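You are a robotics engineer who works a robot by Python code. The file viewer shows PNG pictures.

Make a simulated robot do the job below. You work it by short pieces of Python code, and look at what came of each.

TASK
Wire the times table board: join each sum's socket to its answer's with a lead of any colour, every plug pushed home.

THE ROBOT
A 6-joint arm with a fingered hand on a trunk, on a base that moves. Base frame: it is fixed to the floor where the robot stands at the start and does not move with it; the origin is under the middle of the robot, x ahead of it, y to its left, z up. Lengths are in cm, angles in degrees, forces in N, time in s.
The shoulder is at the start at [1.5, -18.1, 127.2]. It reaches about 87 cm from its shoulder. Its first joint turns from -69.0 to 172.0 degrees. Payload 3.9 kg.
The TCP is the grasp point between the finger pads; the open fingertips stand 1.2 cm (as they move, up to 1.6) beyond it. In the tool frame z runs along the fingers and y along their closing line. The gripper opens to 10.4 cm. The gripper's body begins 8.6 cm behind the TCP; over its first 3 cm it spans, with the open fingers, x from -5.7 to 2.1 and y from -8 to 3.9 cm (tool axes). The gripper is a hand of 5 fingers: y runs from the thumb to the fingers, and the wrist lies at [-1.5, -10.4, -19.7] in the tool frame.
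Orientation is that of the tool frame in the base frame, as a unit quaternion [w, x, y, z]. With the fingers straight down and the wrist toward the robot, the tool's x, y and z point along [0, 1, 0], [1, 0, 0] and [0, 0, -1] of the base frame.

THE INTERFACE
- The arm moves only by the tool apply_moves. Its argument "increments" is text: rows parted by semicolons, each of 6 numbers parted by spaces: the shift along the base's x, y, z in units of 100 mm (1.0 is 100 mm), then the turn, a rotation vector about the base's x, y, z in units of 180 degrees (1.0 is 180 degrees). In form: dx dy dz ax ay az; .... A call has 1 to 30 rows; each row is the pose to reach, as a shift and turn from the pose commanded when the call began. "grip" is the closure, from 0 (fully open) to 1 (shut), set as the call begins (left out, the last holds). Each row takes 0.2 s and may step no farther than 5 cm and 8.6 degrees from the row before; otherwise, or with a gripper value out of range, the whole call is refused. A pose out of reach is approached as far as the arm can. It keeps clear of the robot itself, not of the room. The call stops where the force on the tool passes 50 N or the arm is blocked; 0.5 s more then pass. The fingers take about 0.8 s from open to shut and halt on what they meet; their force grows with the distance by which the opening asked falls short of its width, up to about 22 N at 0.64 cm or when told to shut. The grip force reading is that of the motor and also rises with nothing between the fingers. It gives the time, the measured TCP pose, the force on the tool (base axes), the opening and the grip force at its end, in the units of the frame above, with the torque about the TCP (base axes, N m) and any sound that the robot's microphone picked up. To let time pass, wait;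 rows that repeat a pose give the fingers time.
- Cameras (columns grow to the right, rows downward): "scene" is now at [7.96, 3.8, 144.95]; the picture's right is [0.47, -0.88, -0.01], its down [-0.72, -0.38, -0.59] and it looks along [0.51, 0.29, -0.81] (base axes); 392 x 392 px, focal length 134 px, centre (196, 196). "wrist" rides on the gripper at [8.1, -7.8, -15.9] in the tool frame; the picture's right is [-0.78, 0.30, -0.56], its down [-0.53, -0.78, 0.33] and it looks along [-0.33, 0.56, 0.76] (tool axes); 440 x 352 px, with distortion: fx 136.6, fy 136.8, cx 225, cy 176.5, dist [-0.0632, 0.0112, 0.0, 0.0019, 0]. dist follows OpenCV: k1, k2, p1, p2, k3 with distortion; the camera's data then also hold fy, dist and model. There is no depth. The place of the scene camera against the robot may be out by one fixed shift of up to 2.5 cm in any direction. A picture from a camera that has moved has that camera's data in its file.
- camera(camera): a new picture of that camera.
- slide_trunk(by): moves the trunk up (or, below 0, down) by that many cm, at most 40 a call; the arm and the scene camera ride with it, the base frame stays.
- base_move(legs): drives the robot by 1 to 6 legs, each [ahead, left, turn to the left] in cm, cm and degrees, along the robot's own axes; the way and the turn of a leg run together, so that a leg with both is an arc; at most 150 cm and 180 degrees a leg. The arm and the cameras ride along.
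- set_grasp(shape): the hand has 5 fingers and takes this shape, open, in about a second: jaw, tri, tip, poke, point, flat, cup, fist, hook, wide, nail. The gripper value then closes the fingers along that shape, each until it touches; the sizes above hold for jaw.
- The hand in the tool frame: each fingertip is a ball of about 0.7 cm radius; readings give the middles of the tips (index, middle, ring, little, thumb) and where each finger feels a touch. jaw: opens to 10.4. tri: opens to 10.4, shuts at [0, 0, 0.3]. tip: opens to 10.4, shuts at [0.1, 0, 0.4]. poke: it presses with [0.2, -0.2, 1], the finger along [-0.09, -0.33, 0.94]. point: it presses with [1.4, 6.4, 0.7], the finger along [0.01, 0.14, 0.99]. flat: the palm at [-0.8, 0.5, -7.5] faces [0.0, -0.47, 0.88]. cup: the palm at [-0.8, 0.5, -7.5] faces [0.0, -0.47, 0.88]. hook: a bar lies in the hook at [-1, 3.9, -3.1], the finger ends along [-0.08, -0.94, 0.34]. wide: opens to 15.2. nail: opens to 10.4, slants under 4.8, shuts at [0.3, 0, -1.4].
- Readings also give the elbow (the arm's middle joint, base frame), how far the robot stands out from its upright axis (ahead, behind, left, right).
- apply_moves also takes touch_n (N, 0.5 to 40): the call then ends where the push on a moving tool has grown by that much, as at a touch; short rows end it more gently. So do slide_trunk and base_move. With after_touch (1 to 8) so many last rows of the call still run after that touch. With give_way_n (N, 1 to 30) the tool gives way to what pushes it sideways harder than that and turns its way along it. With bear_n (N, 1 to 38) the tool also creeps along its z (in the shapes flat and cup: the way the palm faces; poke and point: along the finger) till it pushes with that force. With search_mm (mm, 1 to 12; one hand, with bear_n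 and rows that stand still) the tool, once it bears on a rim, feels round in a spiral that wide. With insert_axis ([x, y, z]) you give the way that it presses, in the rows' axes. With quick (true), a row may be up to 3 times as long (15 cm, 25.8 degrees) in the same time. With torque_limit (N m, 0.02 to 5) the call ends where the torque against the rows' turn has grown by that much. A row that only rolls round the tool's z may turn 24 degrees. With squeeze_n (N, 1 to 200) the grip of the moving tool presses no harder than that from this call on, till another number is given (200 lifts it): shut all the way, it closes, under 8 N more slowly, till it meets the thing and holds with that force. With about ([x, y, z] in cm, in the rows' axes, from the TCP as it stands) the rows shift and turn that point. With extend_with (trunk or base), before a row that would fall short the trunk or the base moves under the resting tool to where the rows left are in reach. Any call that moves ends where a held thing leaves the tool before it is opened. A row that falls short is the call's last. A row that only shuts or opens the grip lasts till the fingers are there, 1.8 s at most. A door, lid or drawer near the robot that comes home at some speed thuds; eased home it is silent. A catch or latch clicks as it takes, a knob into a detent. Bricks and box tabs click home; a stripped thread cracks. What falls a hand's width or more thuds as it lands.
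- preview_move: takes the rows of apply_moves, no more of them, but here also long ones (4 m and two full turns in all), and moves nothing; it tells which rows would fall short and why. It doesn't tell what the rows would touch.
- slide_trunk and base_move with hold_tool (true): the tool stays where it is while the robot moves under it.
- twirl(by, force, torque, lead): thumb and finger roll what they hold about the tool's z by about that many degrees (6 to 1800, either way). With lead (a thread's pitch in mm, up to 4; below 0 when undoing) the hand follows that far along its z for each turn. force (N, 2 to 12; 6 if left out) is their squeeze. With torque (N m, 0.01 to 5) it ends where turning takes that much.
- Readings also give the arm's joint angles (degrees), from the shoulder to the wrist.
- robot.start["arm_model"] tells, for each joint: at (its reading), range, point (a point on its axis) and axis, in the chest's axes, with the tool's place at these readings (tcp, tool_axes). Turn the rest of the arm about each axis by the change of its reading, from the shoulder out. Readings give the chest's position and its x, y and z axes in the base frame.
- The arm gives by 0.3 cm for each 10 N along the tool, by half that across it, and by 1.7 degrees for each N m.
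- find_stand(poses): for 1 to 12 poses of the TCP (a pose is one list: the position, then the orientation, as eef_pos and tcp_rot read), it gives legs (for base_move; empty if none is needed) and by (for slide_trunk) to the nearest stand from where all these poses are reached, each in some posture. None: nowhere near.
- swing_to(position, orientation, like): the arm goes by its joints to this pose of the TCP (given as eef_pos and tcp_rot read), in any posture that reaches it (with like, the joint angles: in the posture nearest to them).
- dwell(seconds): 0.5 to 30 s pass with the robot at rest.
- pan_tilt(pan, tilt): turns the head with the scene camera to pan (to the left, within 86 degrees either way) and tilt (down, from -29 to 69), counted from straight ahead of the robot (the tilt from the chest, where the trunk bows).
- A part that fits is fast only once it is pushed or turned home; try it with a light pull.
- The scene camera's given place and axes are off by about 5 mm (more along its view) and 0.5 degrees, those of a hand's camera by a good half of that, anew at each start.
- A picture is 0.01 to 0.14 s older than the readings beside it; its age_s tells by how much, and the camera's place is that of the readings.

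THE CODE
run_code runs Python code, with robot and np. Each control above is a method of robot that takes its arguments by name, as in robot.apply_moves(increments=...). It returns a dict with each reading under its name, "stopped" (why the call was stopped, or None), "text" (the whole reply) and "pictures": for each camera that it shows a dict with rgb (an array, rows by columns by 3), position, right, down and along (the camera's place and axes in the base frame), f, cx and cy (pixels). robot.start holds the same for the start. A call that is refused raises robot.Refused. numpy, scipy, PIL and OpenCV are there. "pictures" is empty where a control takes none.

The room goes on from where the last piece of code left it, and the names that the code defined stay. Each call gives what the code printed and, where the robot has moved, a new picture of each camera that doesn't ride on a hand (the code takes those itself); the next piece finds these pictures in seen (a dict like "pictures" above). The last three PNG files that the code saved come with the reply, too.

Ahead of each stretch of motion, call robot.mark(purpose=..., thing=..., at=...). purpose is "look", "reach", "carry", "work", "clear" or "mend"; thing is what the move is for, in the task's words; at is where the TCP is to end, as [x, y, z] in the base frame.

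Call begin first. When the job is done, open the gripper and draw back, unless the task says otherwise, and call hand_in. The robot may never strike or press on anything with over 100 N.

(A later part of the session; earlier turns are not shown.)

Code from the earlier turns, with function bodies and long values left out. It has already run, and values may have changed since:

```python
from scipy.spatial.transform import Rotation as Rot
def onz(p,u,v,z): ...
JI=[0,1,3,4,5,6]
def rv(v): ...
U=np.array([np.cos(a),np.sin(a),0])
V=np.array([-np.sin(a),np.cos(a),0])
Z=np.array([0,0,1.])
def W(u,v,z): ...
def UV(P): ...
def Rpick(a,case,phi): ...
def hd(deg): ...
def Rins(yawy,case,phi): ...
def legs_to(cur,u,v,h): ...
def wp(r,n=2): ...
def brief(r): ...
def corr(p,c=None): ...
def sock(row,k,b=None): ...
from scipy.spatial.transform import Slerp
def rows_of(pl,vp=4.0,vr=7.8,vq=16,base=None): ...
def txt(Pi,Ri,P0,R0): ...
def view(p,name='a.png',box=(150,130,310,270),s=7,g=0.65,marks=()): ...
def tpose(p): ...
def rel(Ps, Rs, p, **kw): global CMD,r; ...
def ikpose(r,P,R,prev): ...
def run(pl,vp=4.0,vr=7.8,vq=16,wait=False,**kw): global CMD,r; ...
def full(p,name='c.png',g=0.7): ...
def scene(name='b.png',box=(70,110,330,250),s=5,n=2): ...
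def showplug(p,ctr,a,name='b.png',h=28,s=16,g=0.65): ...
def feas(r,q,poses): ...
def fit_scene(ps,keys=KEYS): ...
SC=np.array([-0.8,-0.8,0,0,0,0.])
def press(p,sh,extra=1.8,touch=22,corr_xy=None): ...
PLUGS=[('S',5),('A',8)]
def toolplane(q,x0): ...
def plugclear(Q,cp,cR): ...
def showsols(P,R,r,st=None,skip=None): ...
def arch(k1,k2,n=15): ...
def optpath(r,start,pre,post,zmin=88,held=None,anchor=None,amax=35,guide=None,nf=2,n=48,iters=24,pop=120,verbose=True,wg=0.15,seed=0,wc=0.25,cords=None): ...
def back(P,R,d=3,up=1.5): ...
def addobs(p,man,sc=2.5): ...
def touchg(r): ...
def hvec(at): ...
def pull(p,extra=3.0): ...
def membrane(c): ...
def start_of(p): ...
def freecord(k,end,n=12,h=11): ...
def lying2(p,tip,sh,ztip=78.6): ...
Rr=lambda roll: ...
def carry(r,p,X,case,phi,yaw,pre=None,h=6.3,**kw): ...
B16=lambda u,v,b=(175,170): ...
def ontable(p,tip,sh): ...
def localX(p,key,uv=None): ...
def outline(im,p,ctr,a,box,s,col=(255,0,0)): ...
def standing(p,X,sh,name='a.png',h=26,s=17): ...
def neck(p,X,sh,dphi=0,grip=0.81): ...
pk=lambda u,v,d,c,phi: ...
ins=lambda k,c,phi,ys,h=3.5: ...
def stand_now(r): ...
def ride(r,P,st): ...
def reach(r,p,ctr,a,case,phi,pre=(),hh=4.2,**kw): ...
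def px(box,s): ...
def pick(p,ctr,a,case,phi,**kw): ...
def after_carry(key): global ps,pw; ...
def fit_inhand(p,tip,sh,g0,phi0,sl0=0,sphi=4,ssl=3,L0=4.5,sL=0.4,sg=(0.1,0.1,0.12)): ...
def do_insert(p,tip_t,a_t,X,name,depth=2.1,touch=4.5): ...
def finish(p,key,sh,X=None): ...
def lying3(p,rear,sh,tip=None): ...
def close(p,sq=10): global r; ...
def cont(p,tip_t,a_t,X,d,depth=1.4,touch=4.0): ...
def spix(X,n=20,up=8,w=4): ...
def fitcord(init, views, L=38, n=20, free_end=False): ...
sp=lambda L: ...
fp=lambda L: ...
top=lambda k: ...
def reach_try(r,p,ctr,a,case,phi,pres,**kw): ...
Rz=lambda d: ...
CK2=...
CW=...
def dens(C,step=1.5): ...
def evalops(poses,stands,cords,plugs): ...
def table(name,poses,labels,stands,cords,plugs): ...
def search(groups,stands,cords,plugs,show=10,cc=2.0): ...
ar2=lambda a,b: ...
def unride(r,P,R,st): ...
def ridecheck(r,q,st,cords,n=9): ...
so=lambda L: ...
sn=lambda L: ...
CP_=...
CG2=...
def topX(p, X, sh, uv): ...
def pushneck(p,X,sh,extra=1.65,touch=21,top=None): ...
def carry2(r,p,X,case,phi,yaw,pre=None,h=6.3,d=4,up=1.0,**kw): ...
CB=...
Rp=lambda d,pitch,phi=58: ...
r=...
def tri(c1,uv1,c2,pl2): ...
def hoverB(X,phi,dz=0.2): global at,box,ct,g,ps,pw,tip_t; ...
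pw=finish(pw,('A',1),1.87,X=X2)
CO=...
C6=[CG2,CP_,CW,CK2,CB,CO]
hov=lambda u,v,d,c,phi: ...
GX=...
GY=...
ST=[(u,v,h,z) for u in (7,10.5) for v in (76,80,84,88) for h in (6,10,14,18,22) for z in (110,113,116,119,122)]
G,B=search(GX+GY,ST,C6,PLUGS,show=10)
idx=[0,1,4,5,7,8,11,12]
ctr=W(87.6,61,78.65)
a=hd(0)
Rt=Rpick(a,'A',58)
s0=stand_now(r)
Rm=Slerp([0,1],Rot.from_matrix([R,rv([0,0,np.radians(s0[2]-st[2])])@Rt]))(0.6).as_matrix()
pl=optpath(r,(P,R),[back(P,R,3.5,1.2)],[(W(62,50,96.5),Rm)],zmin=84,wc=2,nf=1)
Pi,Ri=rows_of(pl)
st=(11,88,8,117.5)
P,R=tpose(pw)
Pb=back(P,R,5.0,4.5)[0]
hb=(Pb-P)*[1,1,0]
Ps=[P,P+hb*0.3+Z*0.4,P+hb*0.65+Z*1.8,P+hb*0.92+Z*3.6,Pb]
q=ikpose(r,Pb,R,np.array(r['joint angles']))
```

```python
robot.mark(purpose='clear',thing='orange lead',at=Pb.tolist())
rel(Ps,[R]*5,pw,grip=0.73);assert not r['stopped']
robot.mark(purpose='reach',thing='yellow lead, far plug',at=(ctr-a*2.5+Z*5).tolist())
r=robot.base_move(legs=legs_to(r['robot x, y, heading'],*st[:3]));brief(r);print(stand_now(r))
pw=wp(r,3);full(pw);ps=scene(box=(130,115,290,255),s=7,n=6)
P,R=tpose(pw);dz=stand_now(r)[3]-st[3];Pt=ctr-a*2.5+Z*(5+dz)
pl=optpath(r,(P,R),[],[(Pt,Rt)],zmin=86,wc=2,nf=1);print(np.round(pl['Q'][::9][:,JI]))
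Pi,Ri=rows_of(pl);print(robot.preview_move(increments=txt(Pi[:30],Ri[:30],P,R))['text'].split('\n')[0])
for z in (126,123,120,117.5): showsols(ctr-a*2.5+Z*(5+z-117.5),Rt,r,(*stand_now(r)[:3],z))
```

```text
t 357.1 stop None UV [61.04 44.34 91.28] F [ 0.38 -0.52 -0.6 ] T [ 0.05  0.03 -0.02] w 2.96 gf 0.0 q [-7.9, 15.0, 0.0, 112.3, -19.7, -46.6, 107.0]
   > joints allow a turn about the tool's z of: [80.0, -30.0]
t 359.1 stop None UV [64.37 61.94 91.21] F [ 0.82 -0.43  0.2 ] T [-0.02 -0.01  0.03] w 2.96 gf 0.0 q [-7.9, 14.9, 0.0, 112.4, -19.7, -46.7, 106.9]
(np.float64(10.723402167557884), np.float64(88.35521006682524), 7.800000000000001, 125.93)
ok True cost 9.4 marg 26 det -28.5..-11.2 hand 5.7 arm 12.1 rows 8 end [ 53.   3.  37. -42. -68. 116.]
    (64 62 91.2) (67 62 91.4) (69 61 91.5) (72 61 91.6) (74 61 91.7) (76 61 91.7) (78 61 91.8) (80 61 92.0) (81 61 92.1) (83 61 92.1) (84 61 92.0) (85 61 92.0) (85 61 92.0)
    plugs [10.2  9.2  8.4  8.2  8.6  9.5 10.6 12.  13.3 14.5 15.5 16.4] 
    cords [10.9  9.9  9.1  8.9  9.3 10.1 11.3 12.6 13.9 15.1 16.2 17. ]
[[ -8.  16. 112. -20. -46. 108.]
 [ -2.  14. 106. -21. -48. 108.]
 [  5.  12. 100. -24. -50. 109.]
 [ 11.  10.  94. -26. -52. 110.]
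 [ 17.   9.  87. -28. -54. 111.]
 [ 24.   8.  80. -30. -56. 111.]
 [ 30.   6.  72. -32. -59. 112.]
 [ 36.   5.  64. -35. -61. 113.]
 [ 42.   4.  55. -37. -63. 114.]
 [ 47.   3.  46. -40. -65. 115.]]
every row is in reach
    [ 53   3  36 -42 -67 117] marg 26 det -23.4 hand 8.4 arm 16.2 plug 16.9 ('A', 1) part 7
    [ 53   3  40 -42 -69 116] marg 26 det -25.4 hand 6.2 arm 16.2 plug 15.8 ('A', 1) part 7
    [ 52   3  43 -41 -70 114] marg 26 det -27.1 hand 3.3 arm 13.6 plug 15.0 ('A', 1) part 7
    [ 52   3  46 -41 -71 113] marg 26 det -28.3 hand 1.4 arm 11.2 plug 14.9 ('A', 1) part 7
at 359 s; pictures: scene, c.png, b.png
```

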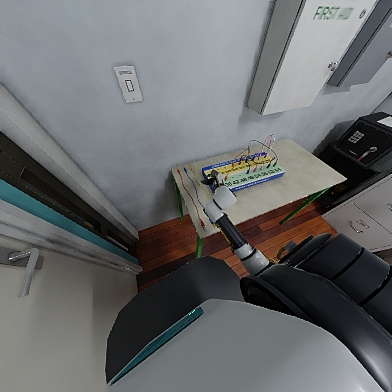

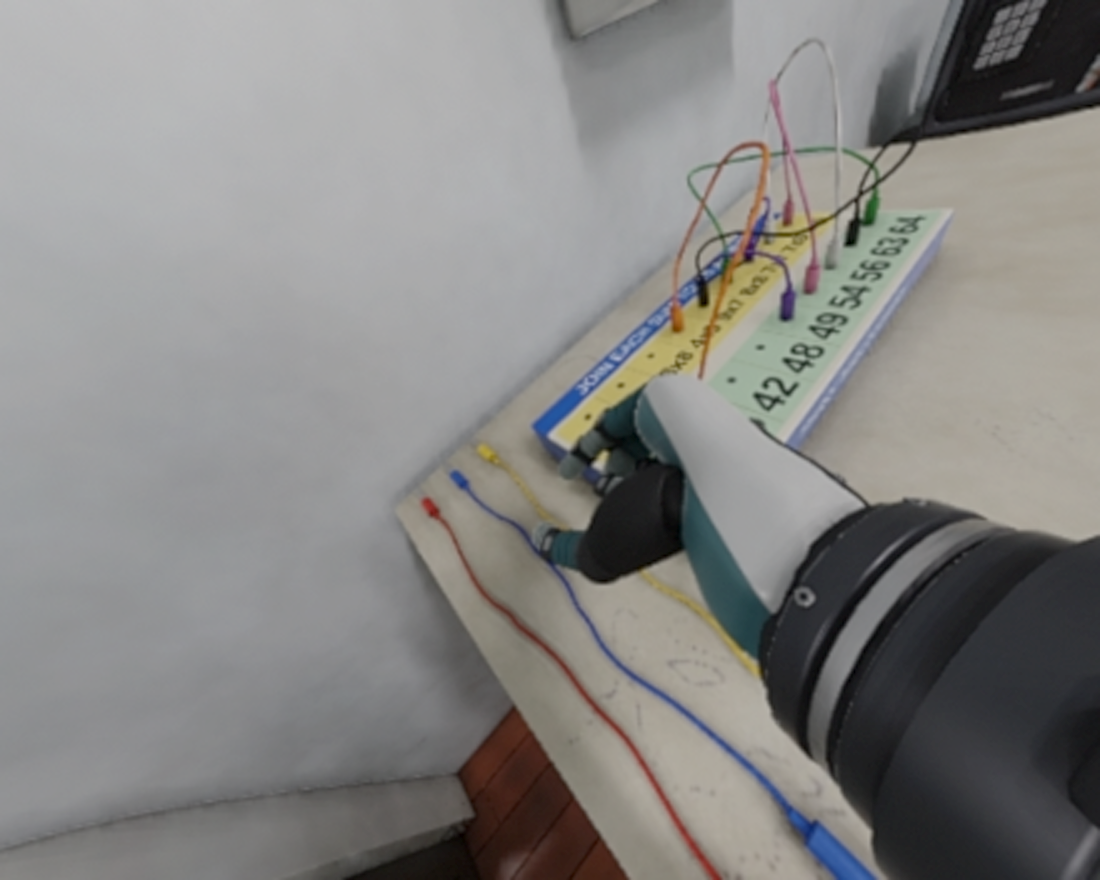

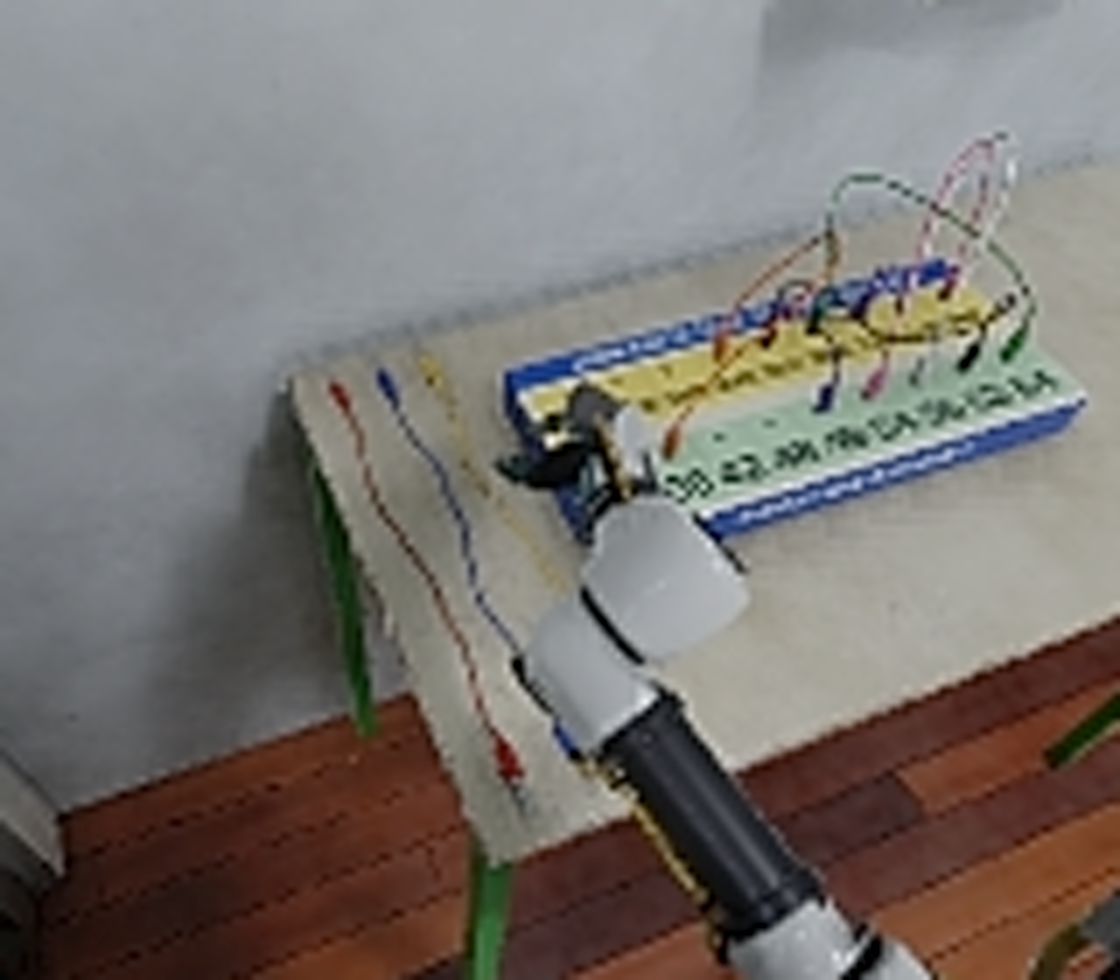

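```python
run(pl,4.0);assert not r['stopped']
r=robot.slide_trunk(by=-8.3);brief(r);print(stand_now(r))
pw=wp(r,5);view(pw,name='c.png',box=(140,110,340,270),s=5.0.__int__(),marks=[W(80.7,56.6,83),W(80.7,56.6,78),W(75,56.6,83)]);im,box=showplug(pw,ctr,a,name='a.png',h=28,s=16);print(box)
```

```text
t 361.9 stop None UV [85.2  61.02 92.14] F [-0.03 -0.51 -0.1 ] T [ 0.01 -0.02 -0.03] w 2.96 gf 0.0 q [51.8, 2.5, 0.0, 39.5, -42.0, -68.6, 115.7]
   > joints allow a turn about the tool's z of: [20.0, -170.0]
rows 8 err [0.1  0.02 0.06] [ 0.31 -0.29 -0.09]
t 363.6 stop None UV [85.14 61.09 83.99] F [-1.   -0.25  0.2 ] T [-0.01 -0.01  0.  ] w 2.96 gf 0.2 q [51.4, 2.5, 0.0, 47.8, -41.1, -72.4, 112.3]
(np.float64(10.730473235369749), np.float64(88.34296261811132), 7.800000000000001, 117.53)
[175 179 243 235]
at 364 s; pictures: scene, c.png, a.png
```

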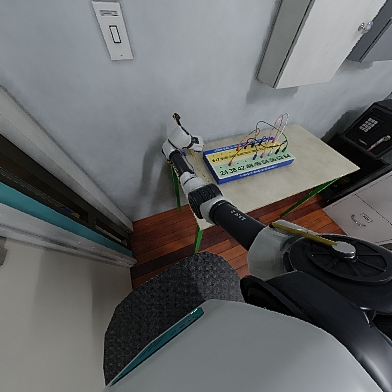

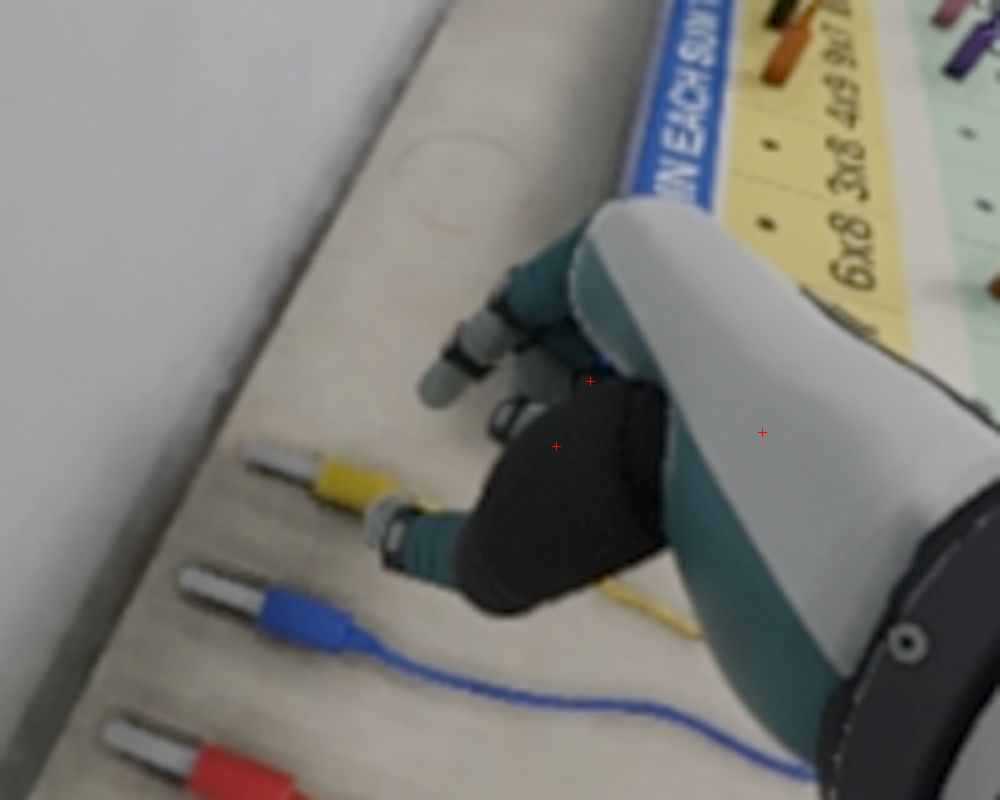

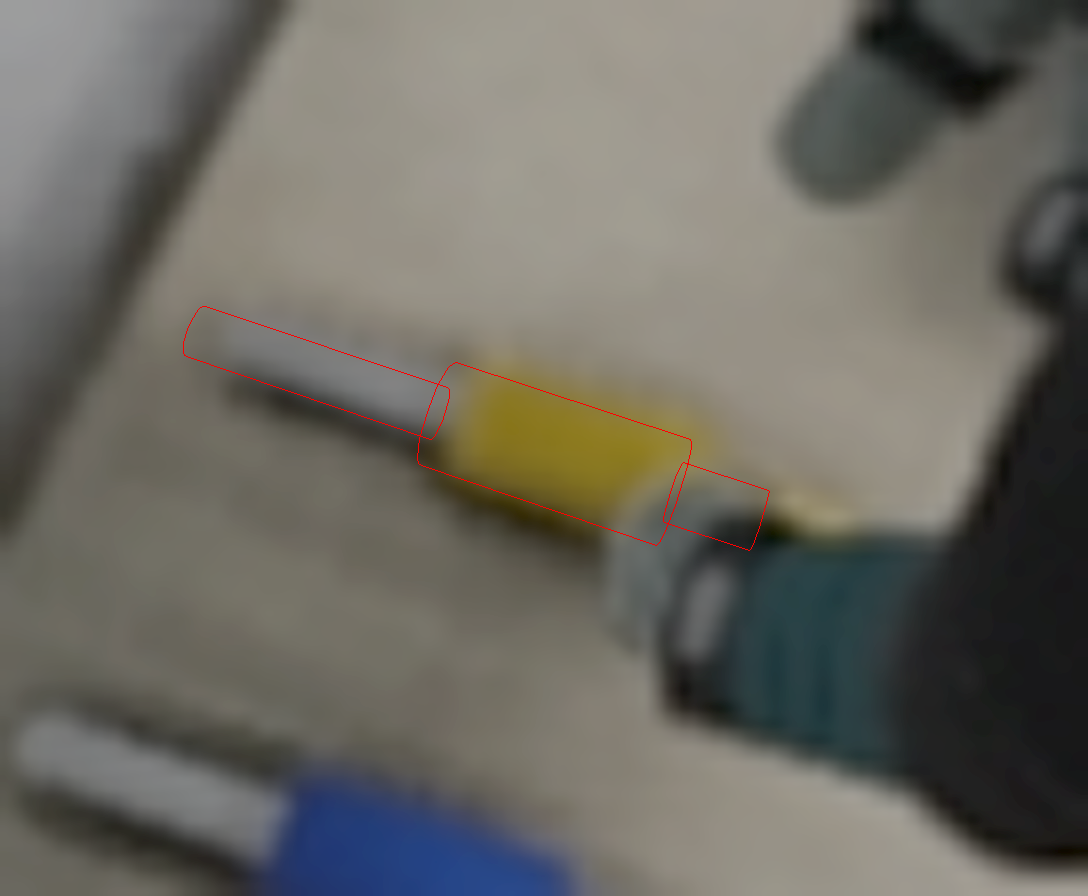

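```python
B=px(box,16);ctr,a=lying2(pw,B(214,334),B(462,415))
robot.mark(purpose='reach',thing='yellow lead, far plug',at=(ctr+Z*0.65).tolist())
pw,ok=pick(pw,ctr,a,'A',59,side=-0.2)
view(pw,name='a.png',box=(175,170,245,220),s=16,g=0.7);print(ok)
```

```text
pin 3.06 ctr [87.37 60.93 78.65] dir 0.3
hand clearance 0.99 7 target [86.86 61.12 79.27]
t 367.1 stop stopped in row 15: the force on the tool changed by as much as was asked; the commanded pose now lies on the row's line, as far along as the tool got UV [86.98 61.07 79.25] F [ 0.19 -0.05  1.4 ] T [0.03 0.02 0.03] w 2.94 gf 0.1 q [57.8, 2.9, 0.0, 26.4, -44.7, -61.4, 122.6]
   > touch: [-, -, -, -, [-0.52, -2.27, 1.03]]
   > joints allow a turn about the tool's z of: [10.0, -150.0]
   > stopped in row 15: the force on the tool changed by as much as was asked; the commanded pose now lies on the row's line, as far along as the tool got
down at [86.78 61.09 79.25] off [-0.09 -0.03 -0.02]
t 368.7 stop None UV [86.96 61.06 79.2 ] F [-0.48  0.13  0.8 ] T [ 0.05 -0.01 -0.06] w 1.15 gf 4.2 q [57.8, 2.9, 0.0, 26.3, -44.8, -61.4, 122.6]
   > mean force: [-0.01, 0.12, 1.62]
   > touch: [[0.03, 0.72, 0.45], -, -, -, [-0.12, -0.82, 0.46]]
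   > joints allow a turn about the tool's z of: [10.0, -150.0]
[[0.06, 1.13, 0.4], [-0.94, -0.27, -5.24], [-2.52, -0.72, -6.02], [-3.57, -0.76, -6.7], [0.07, -1.35, 0.36]]
g [-0.04 -0.05  0.46]
True
at 369 s; pictures: scene, a.png
```

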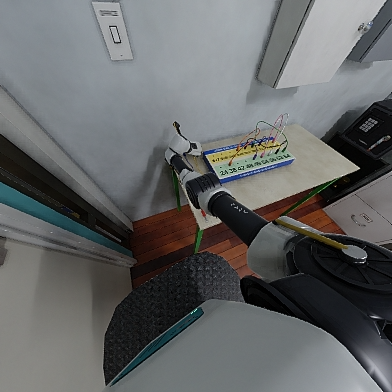

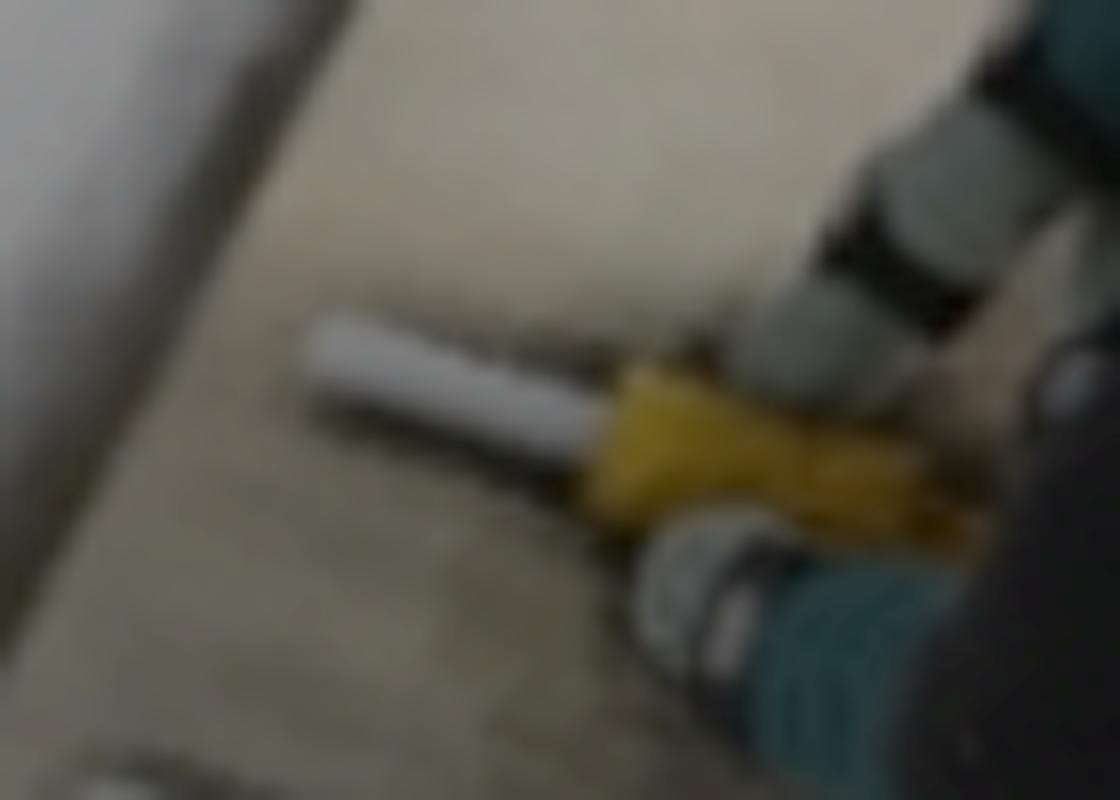

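```python
A_,B_=ontable(pw,B16(308,346),B16(610,440))
S2=sock('S',2);P,R=tpose(pw);CORDS=[CG2,CP_,CW,CK2,CB,dens(CO,1.2)]
for y in (-10,0,10): print(y,end='');showsols(S2+Z*3.4,Rins(y,'A',58),r)
pl=carry2(r,pw,S2,'A',58,2,pre=[(P+Z*3+V*0.4,R)],zmin=85,wc=1.0,d=4,up=1.5,h=6.2,nf=2);print(np.round(pl['Q'][::9][:,JI]))
```

```text
on table: tip [ 3.82 -0.01  3.  ] sh [1.26 0.04 1.41] phi 58.3 slope -0.9 len 3.01
-10    [ 38  18  62 -43 -64   0] marg 41 det -27.6 hand 4.0 arm 5.9 plug 5.3 ('S', 3) part 4
0    [ 32  21  71 -34 -59  -8] marg 44 det -24.8 hand 3.8 arm 5.7 plug 4.8 ('A', 1) part 3
10    [ 26  25  79 -24 -54 -16] marg 48 det -21.2 hand 2.9 arm 5.4 plug 3.9 ('A', 1) part 3
ok True cost 16.2 marg 24 det -31.6..-16.3 hand 1.0 arm 6.6 rows 19 end [ 32.  22.  77. -31. -62. -14.]
    hand table 1.0 step 0 part 6
    hand board 1.0 step 0 part 7
    (87 61 79.2) (87 61 81.5) (87 61 84.3) (85 60 87.0) (83 58 89.1) (81 56 90.2) (80 54 90.9) (79 52 91.5) (78 50 92.1) (77 49 92.2) (76 48 91.8) (75 47 91.0) (75 45 90.1)
    plugs [16.2 16.4 16.1 16.1 16.  14.5 12.3 10.4  8.9  7.8  6.9  6.3] 
    cords [17.3 17.2 16.8 16.8 16.4 15.2 13.  10.9  8.9  7.4  6.3  5.7]
   [ 30.  21.  72. -34. -58.  -9.] e 0.00 marg 44 det -24.1 hand 3.2 arm 5.1
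every row is in reach
    tip (92 61 78.7) (92 61 81.0) (91 62 83.6) (90 61 85.2) (86 59 86.0) (84 57 86.5) (82 55 86.8) (81 52 87.1) (79 50 87.4) (77 49 87.4) (76 47 86.9) (75 46 86.2) (75 44 85.2)
[[ 58.   3.  26. -45. -61. 123.]
 [ 57.   3.  34. -42. -66. 118.]
 [ 54.   3.  44. -44. -69.  94.]
 [ 51.   5.  55. -45. -71.  60.]
 [ 47.   6.  62. -46. -71.  40.]
 [ 44.   9.  67. -47. -69.  26.]
 [ 40.  11.  72. -47. -67.  14.]
 [ 37.  13.  76. -45. -67.   1.]
 [ 35.  15.  79. -39. -67. -11.]
 [ 33.  17.  80. -34. -66. -16.]]
at 369 s; pictures: scene
```

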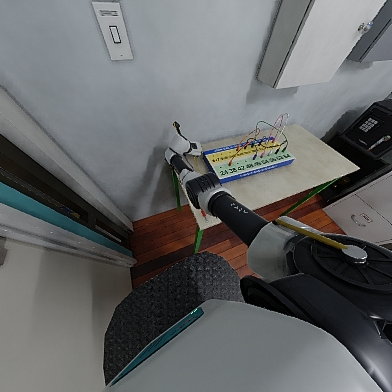

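```python
robot.mark(purpose='carry',thing='yellow lead, first plug to socket 3x8',at=pl['P'][-1].tolist())
run(pl,3.0);after_carry(('S',2));ps=scene(box=(155,115,305,235),s=7,n=4)
```

```text
t 373.1 stop None UV [75.23 41.9  89.34] F [-0.38  0.52  0.4 ] T [-0.01 -0.03 -0.02] w 0.99 gf 4.8 q [32.7, 21.4, 0.0, 77.0, -30.8, -63.3, -14.7]
   > touch: [[-0.02, 0.71, 0.51], -, -, -, [-0.05, -0.65, 0.54]]
   > joints allow a turn about the tool's z of: [90.0, -90.0]
rows 20 err [ 0.14 -0.33  0.11] [-0.09  0.54  0.09]
[[0.06, 1.13, 0.4], [-0.95, -0.3, -5.59], [-2.49, -0.6, -6.3], [-3.54, -0.6, -6.87], [0.24, -1.29, 0.23]] [-0.04  0.03  0.53]
at 374 s; pictures: scene, a.png, c.png, b.png
```

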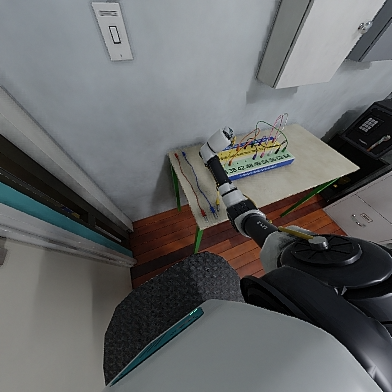

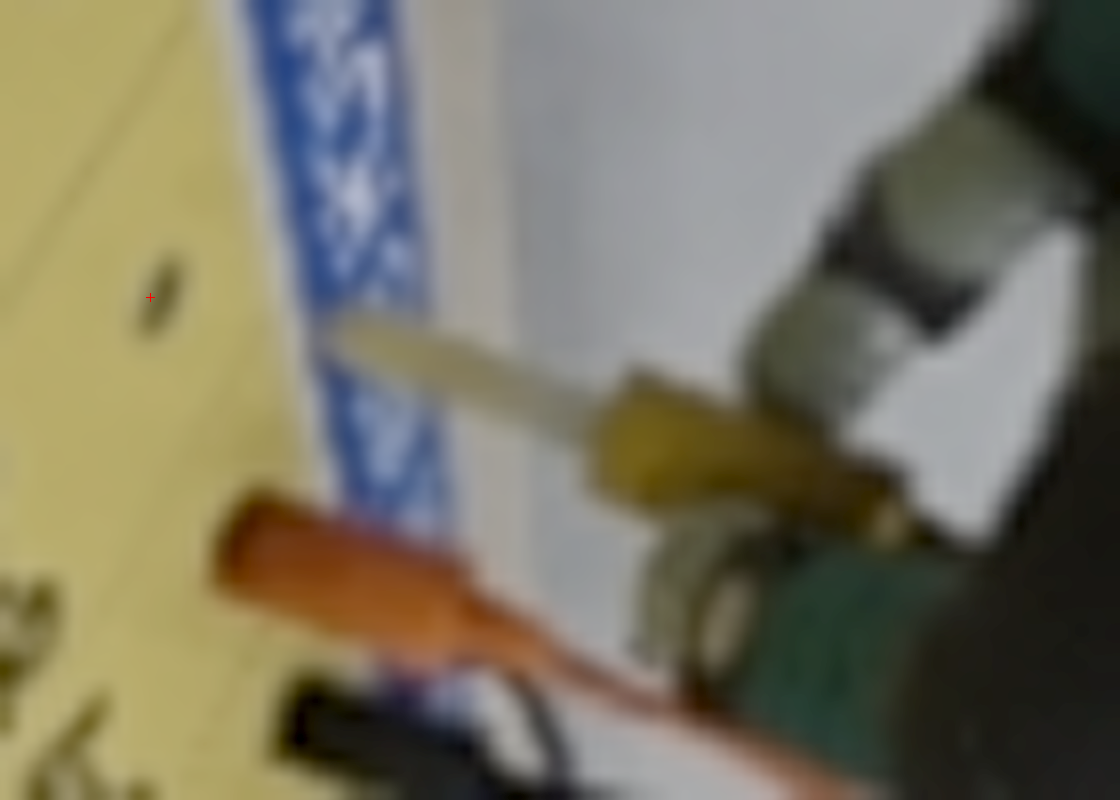

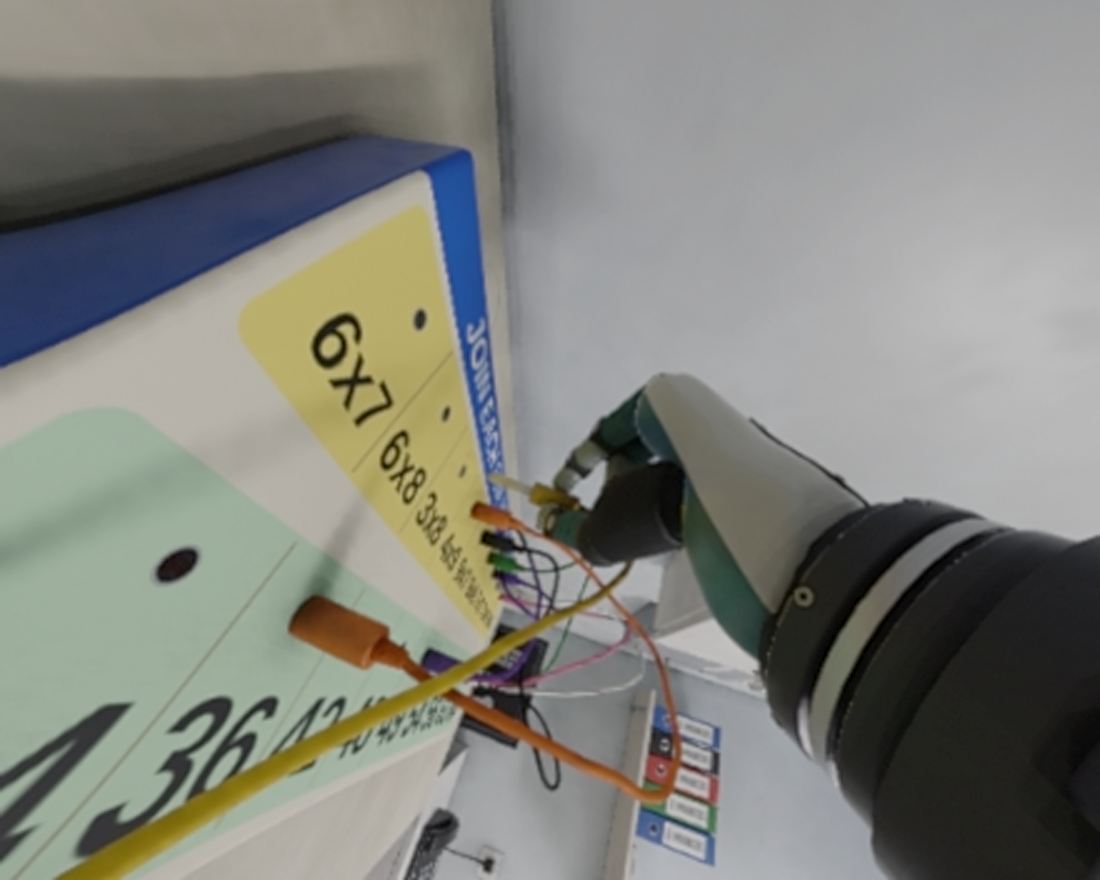

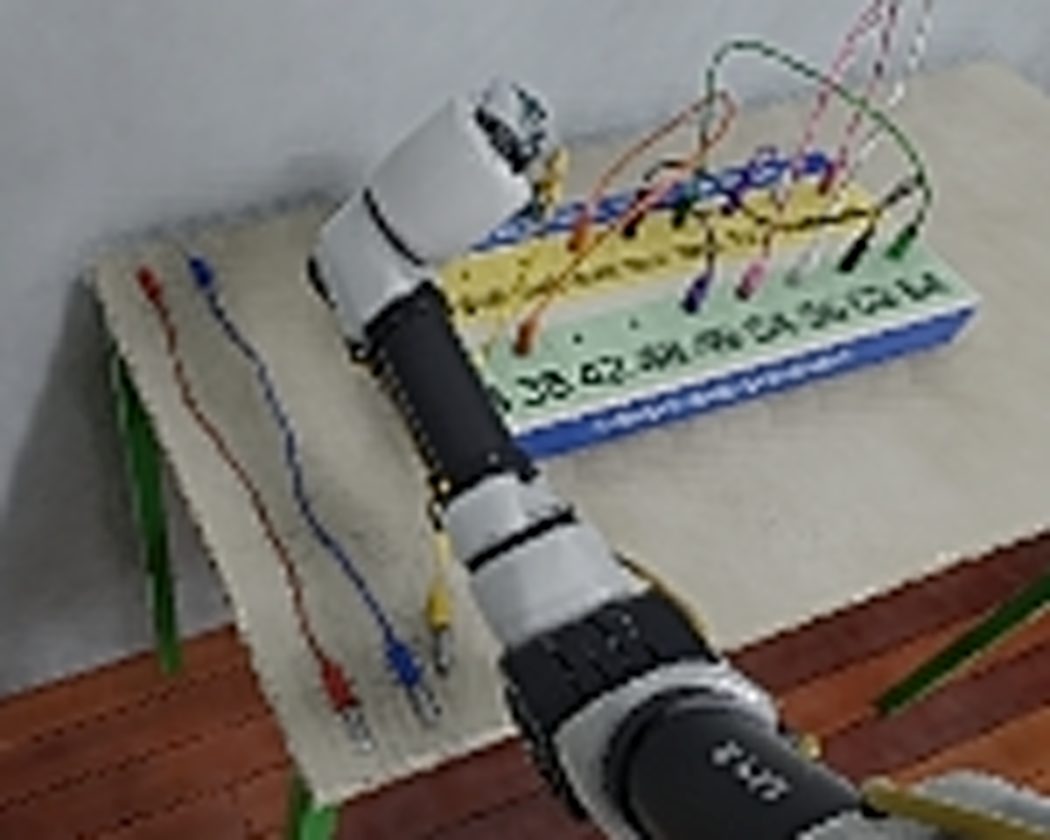

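```python
tip_t,a_t=fit_inhand(pw,B16(322,330),B16(606,437),touchg(r)*[1,0,1]+[0,-0.04,0],58.3,sl0=1,sphi=3,ssl=2.5)
X=localX(pw,('S',2),B16(160,297))
pw=do_insert(pw,tip_t,a_t,X,'yellow lead, first plug into socket 3x8',depth=1.45,touch=4.0)
```

```text
g [-0.04 -0.03  0.55] phi 56.8 slope 3.1 L 4.58 tip [3.79 0.21 3.05] sd [0.07 0.08 0.16] res [-0.63 -0.04  0.62  0.04 -0.05  0.1   0.18 -0.5   0.82  0.2 ]
socket off [ 0.04 -0.01  0.08]
   [ 33.  22.  76. -29. -64. -16.] e 0.00 marg 45 det -25.3 hand 6.1 arm 7.7
   [ 32.  21.  73. -30. -61. -14.] e 0.00 marg 44 det -25.1 hand 3.8 arm 6.8
t 376.7 stop None UV [75.21 42.39 86.62] F [-1.11  0.09  2.1 ] T [-0.01 -0.01  0.02] w 0.98 gf 8.7 q [32.6, 20.5, 0.0, 73.6, -30.7, -62.1, -14.3]
   > touch: [[0.02, 0.66, 0.52], -, -, -, [0.0, -0.53, 0.41]]
   > joints allow a turn about the tool's z of: [90.0, -90.0]
tip - socket [-0.11  0.17 -1.18]
at 377 s; pictures: scene, a.png
```

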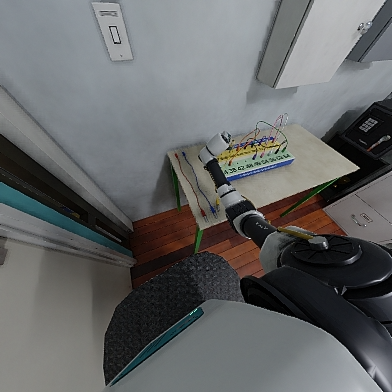

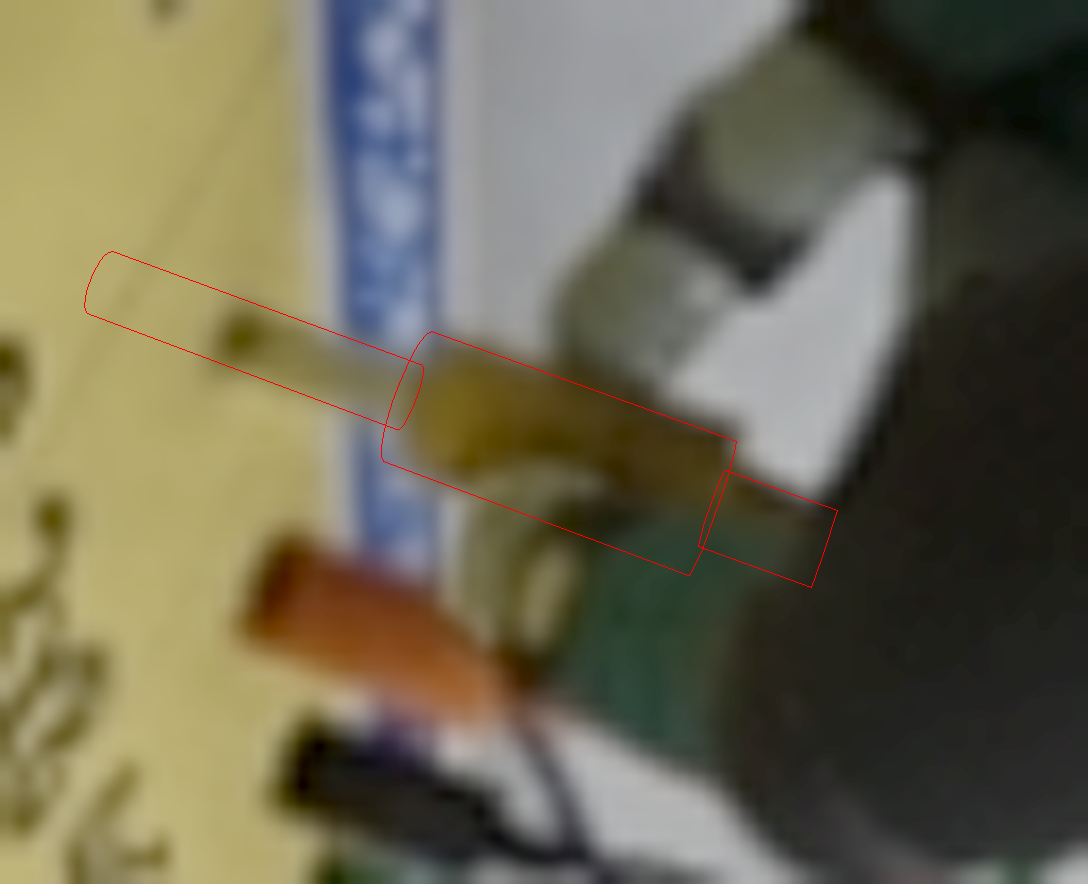

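```python
X=S2+V*0.03
pw=neck(pw,X,1.88);im,box=standing(pw,X,1.88,h=26,s=17);print(box,r['fingertips'][0],r['fingertips'][4])
```

```text
t 378.4 stop None UV [75.4  42.02 88.1 ] F [ 0.73  0.01 -0.2 ] T [ 0.01 -0.01  0.01] w 2.1 gf 0.1 q [33.7, 21.2, 0.0, 75.0, -29.2, -64.0, -16.3]
   > joints allow a turn about the tool's z of: [90.0, -80.0]
pinch point - socket [ 0.14 -0.01  5.18]
[178 171 242 223] [-0.02, 1.68, 0.41] [0.04, -1.79, 0.2]
at 378 s; pictures: scene, a.png
```

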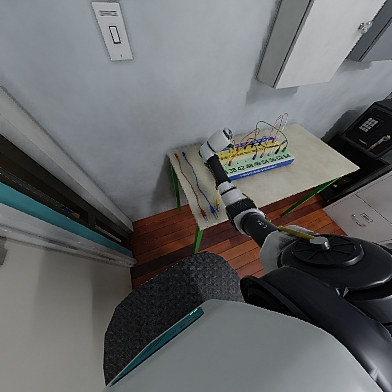

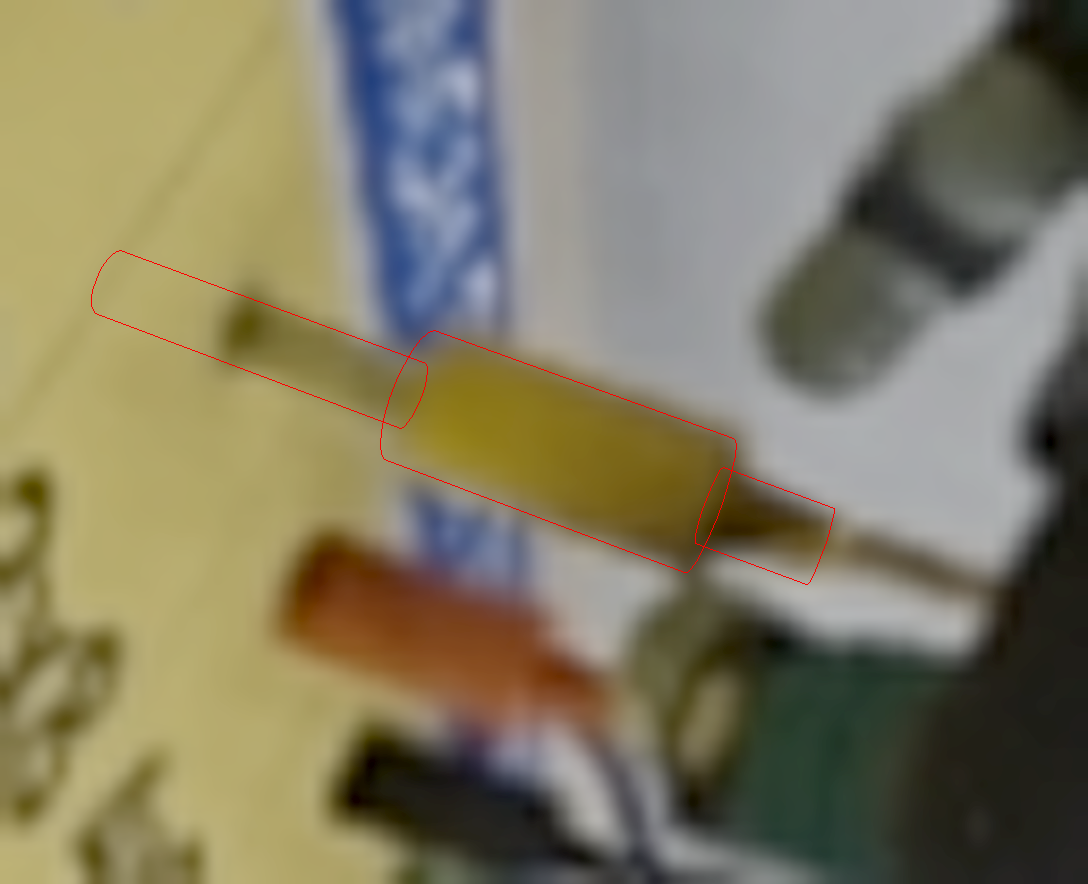

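```python
robot.mark(purpose='work',thing='yellow lead, push first plug home in socket 3x8',at=(S2+Z*3.4).tolist())
pw=finish(pw,('S',2),1.88,X=X+U*0.05);full(pw);ps=scene(box=(185,165,245,230),s=15,n=8)
```

```text
t 382.3 stop None UV [75.38 42.19 85.94] F [ 0.97  1.71 14.8 ] T [-0.07  0.03 -0.05] w 0.4 gf 10.2 q [32.4, 20.6, 0.0, 71.6, -31.8, -59.9, -12.7]
   > touch: [[0.2, 0.46, 0.51], -, -, -, [-0.35, -0.75, 0.45]]
   > joints allow a turn about the tool's z of: [80.0, -80.0]
   > heard: snap
pinch point - socket [-0.02  0.    2.76]
t 383.4 stop None UV [75.23 42.01 86.67] F [ 1.59 -0.63  0.  ] T [ 0.01 -0.08  0.01] w 0.27 gf 4.4 q [32.6, 20.9, 0.0, 73.5, -30.3, -62.0, -14.3]
   > touch: [[0.4, 0.34, 0.53], -, -, -, [0.15, -0.48, 0.35]]
   > joints allow a turn about the tool's z of: [90.0, -80.0]
TCP [75.24 41.99 86.79]
HOME ('S', 2)
at 383 s; pictures: scene, a.png, c.png, b.png
```

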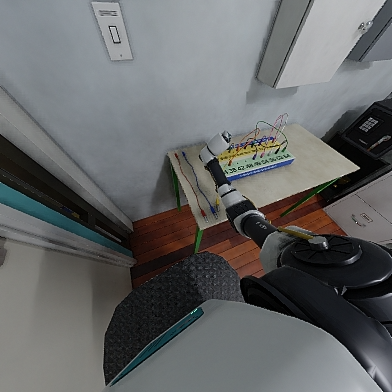

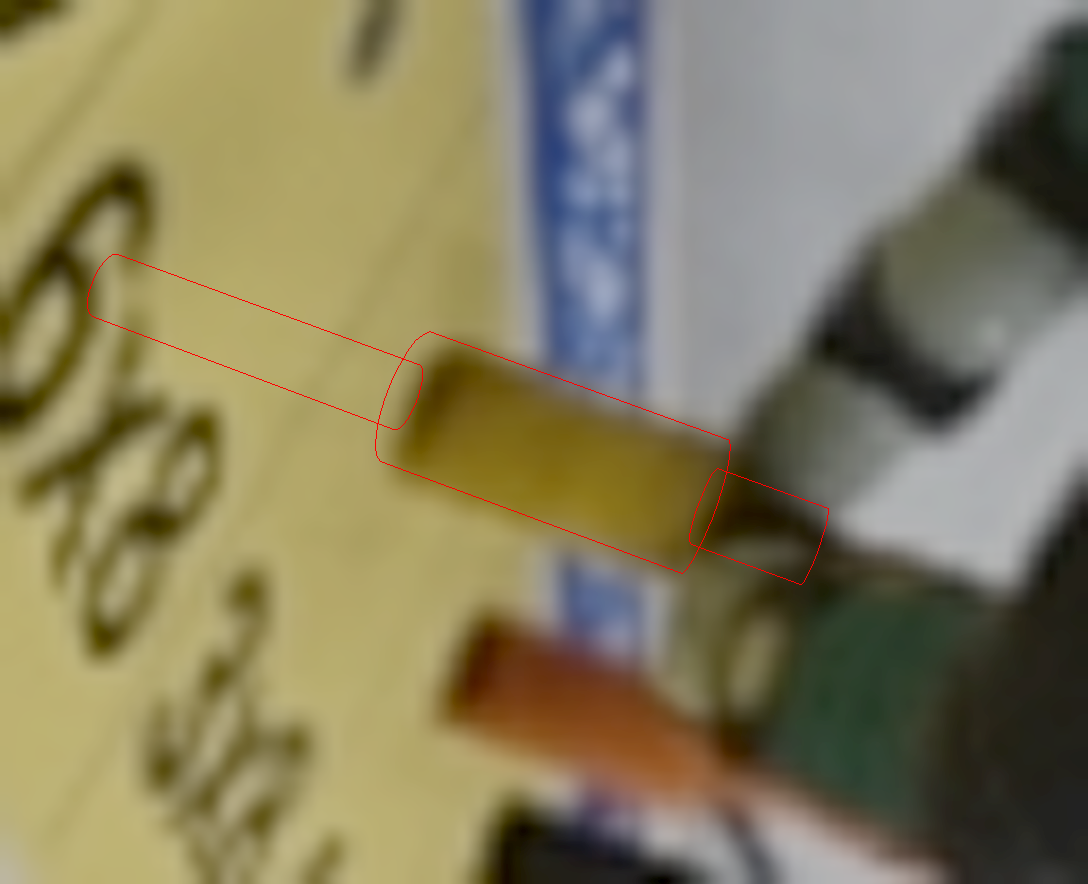

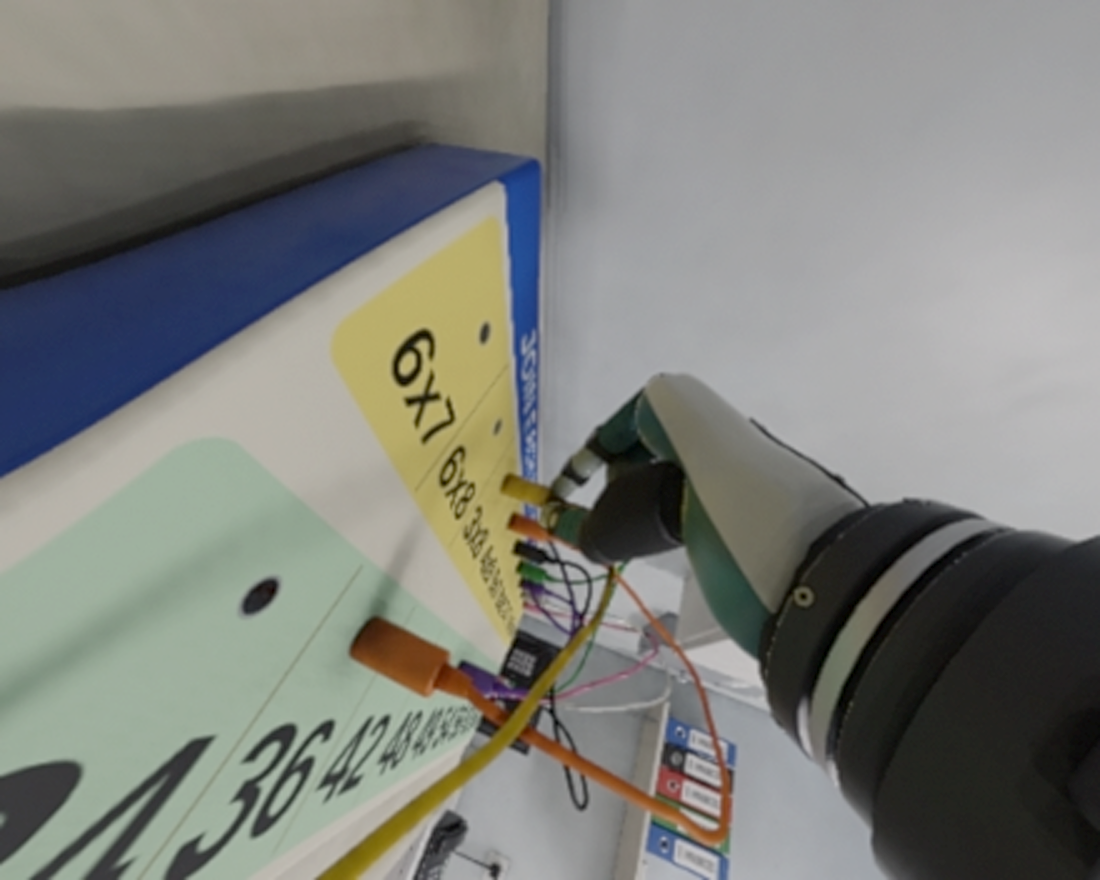

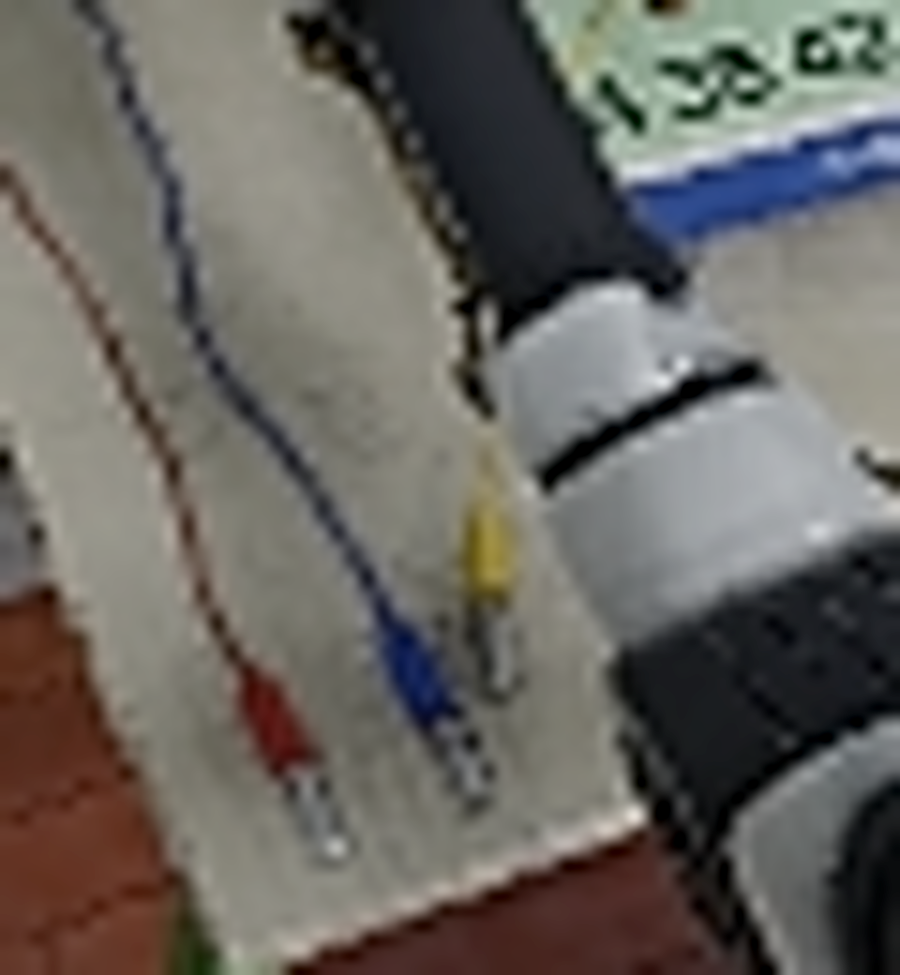

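```python
cs=corr(ps,SC);s15=px((185,165,245,230),15)
Ar=onz(cs,*s15(486,512),78.75);Ash=onz(cs,*s15(492,600),78.62);At=onz(cs,*s15(500,698),78.5);print(UV(Ar),UV(Ash),UV(At),'blue',UV(onz(cs,*s15(415,672),78.62)))
a=(At-Ar)*[1,1,0];a/=np.linalg.norm(a);ctr=(Ar+Ash)/2;ctr[2]=78.65;dr=np.degrees(np.arctan2(a@V,a@U));print(UV(ctr),dr)
CY=np.array([top(('S',2)),(74,42,90),(71,44,91),(67,48,89.5),(63,52,87),(58.5,56,83.5),(54,58.5,80),UV(Ar-a)])
view(pw,name='a.png',box=(60,150,330,352),s=4,marks=[W(*q) for q in dens(CY[:5],1.5)])
CORDS=[CG2,CP_,CW,CK2,CB,dens(CO,1.2),dens(CY,1.2)]
for phi in (58,62): showsols(ctr+Z*0.6,Rpick(a,'A',phi),r)
P,R=tpose(pw);pl=reach(r,pw,ctr,a,'A',60,pre=[back(P,R,4.5,1.5)],wc=2.0,zmin=85,nf=2,iters=30);print(np.round(pl['Q'][::9][:,JI]))
```

```text
[50.5  61.22 78.75] [47.55 62.48 78.62] [44.42 63.78 78.5 ] blue [46.13 65.9  78.62]
[49.03 61.85 78.65] 157.21132753118897
    [  7  52 100 100 -93 -36] marg 22 det -16.3 hand 1.0 arm 6.1 plug 6.3 ('A', 1) part 14
    [  4  55 104 100 -88 -37] marg 27 det -14.5 hand 1.3 arm 7.2 plug 7.6 ('A', 1) part 14
ok True cost 22.5 marg 18 det -27.0..-14.6 hand 2.9 arm 6.7 rows 18 end [ 14.  53.  98. 101. -97. -34.]
    hand table 4.7 step 89 part 5
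    hand board 2.9 step 89 part 12
    (75 42 86.8) (75 46 87.9) (75 47 89.0) (75 47 88.9) (75 48 88.6) (74 50 88.5) (71 52 88.9) (68 55 89.4) (64 57 89.2) (60 58 88.1) (56 60 87.0) (53 61 86.1) (52 61 85.2)
    plugs [0.2 2.9 3.5 3.8 5.3 4.5 4.2 6.1 8.8 9.7 9.7 9.6] 
    cords [0.9 3.  2.4 2.8 3.5 3.6 2.7 2.5 2.8 3.5 4.4 3.6]
   [  7.  53. 101.  99. -92. -36.] e 0.00 marg 23 det -15.9 hand 1.1 arm 6.5
every row is in reach
[[ 33.  21.  73. -30. -62. -14.]
 [ 34.  16.  77. -34. -66. -16.]
 [ 33.  19.  83. -24. -71. -16.]
 [ 32.  26.  89.  -2. -75. -15.]
 [ 31.  32.  94.  20. -80. -16.]
 [ 29.  41.  99.  46. -87. -19.]
 [ 27.  49. 102.  68. -91. -24.]
 [ 23.  52. 102.  84. -93. -26.]
 [ 18.  55. 101.  97. -95. -28.]
 [ 15.  57. 100. 104. -96. -31.]]
at 383 s; pictures: scene, a.png
```

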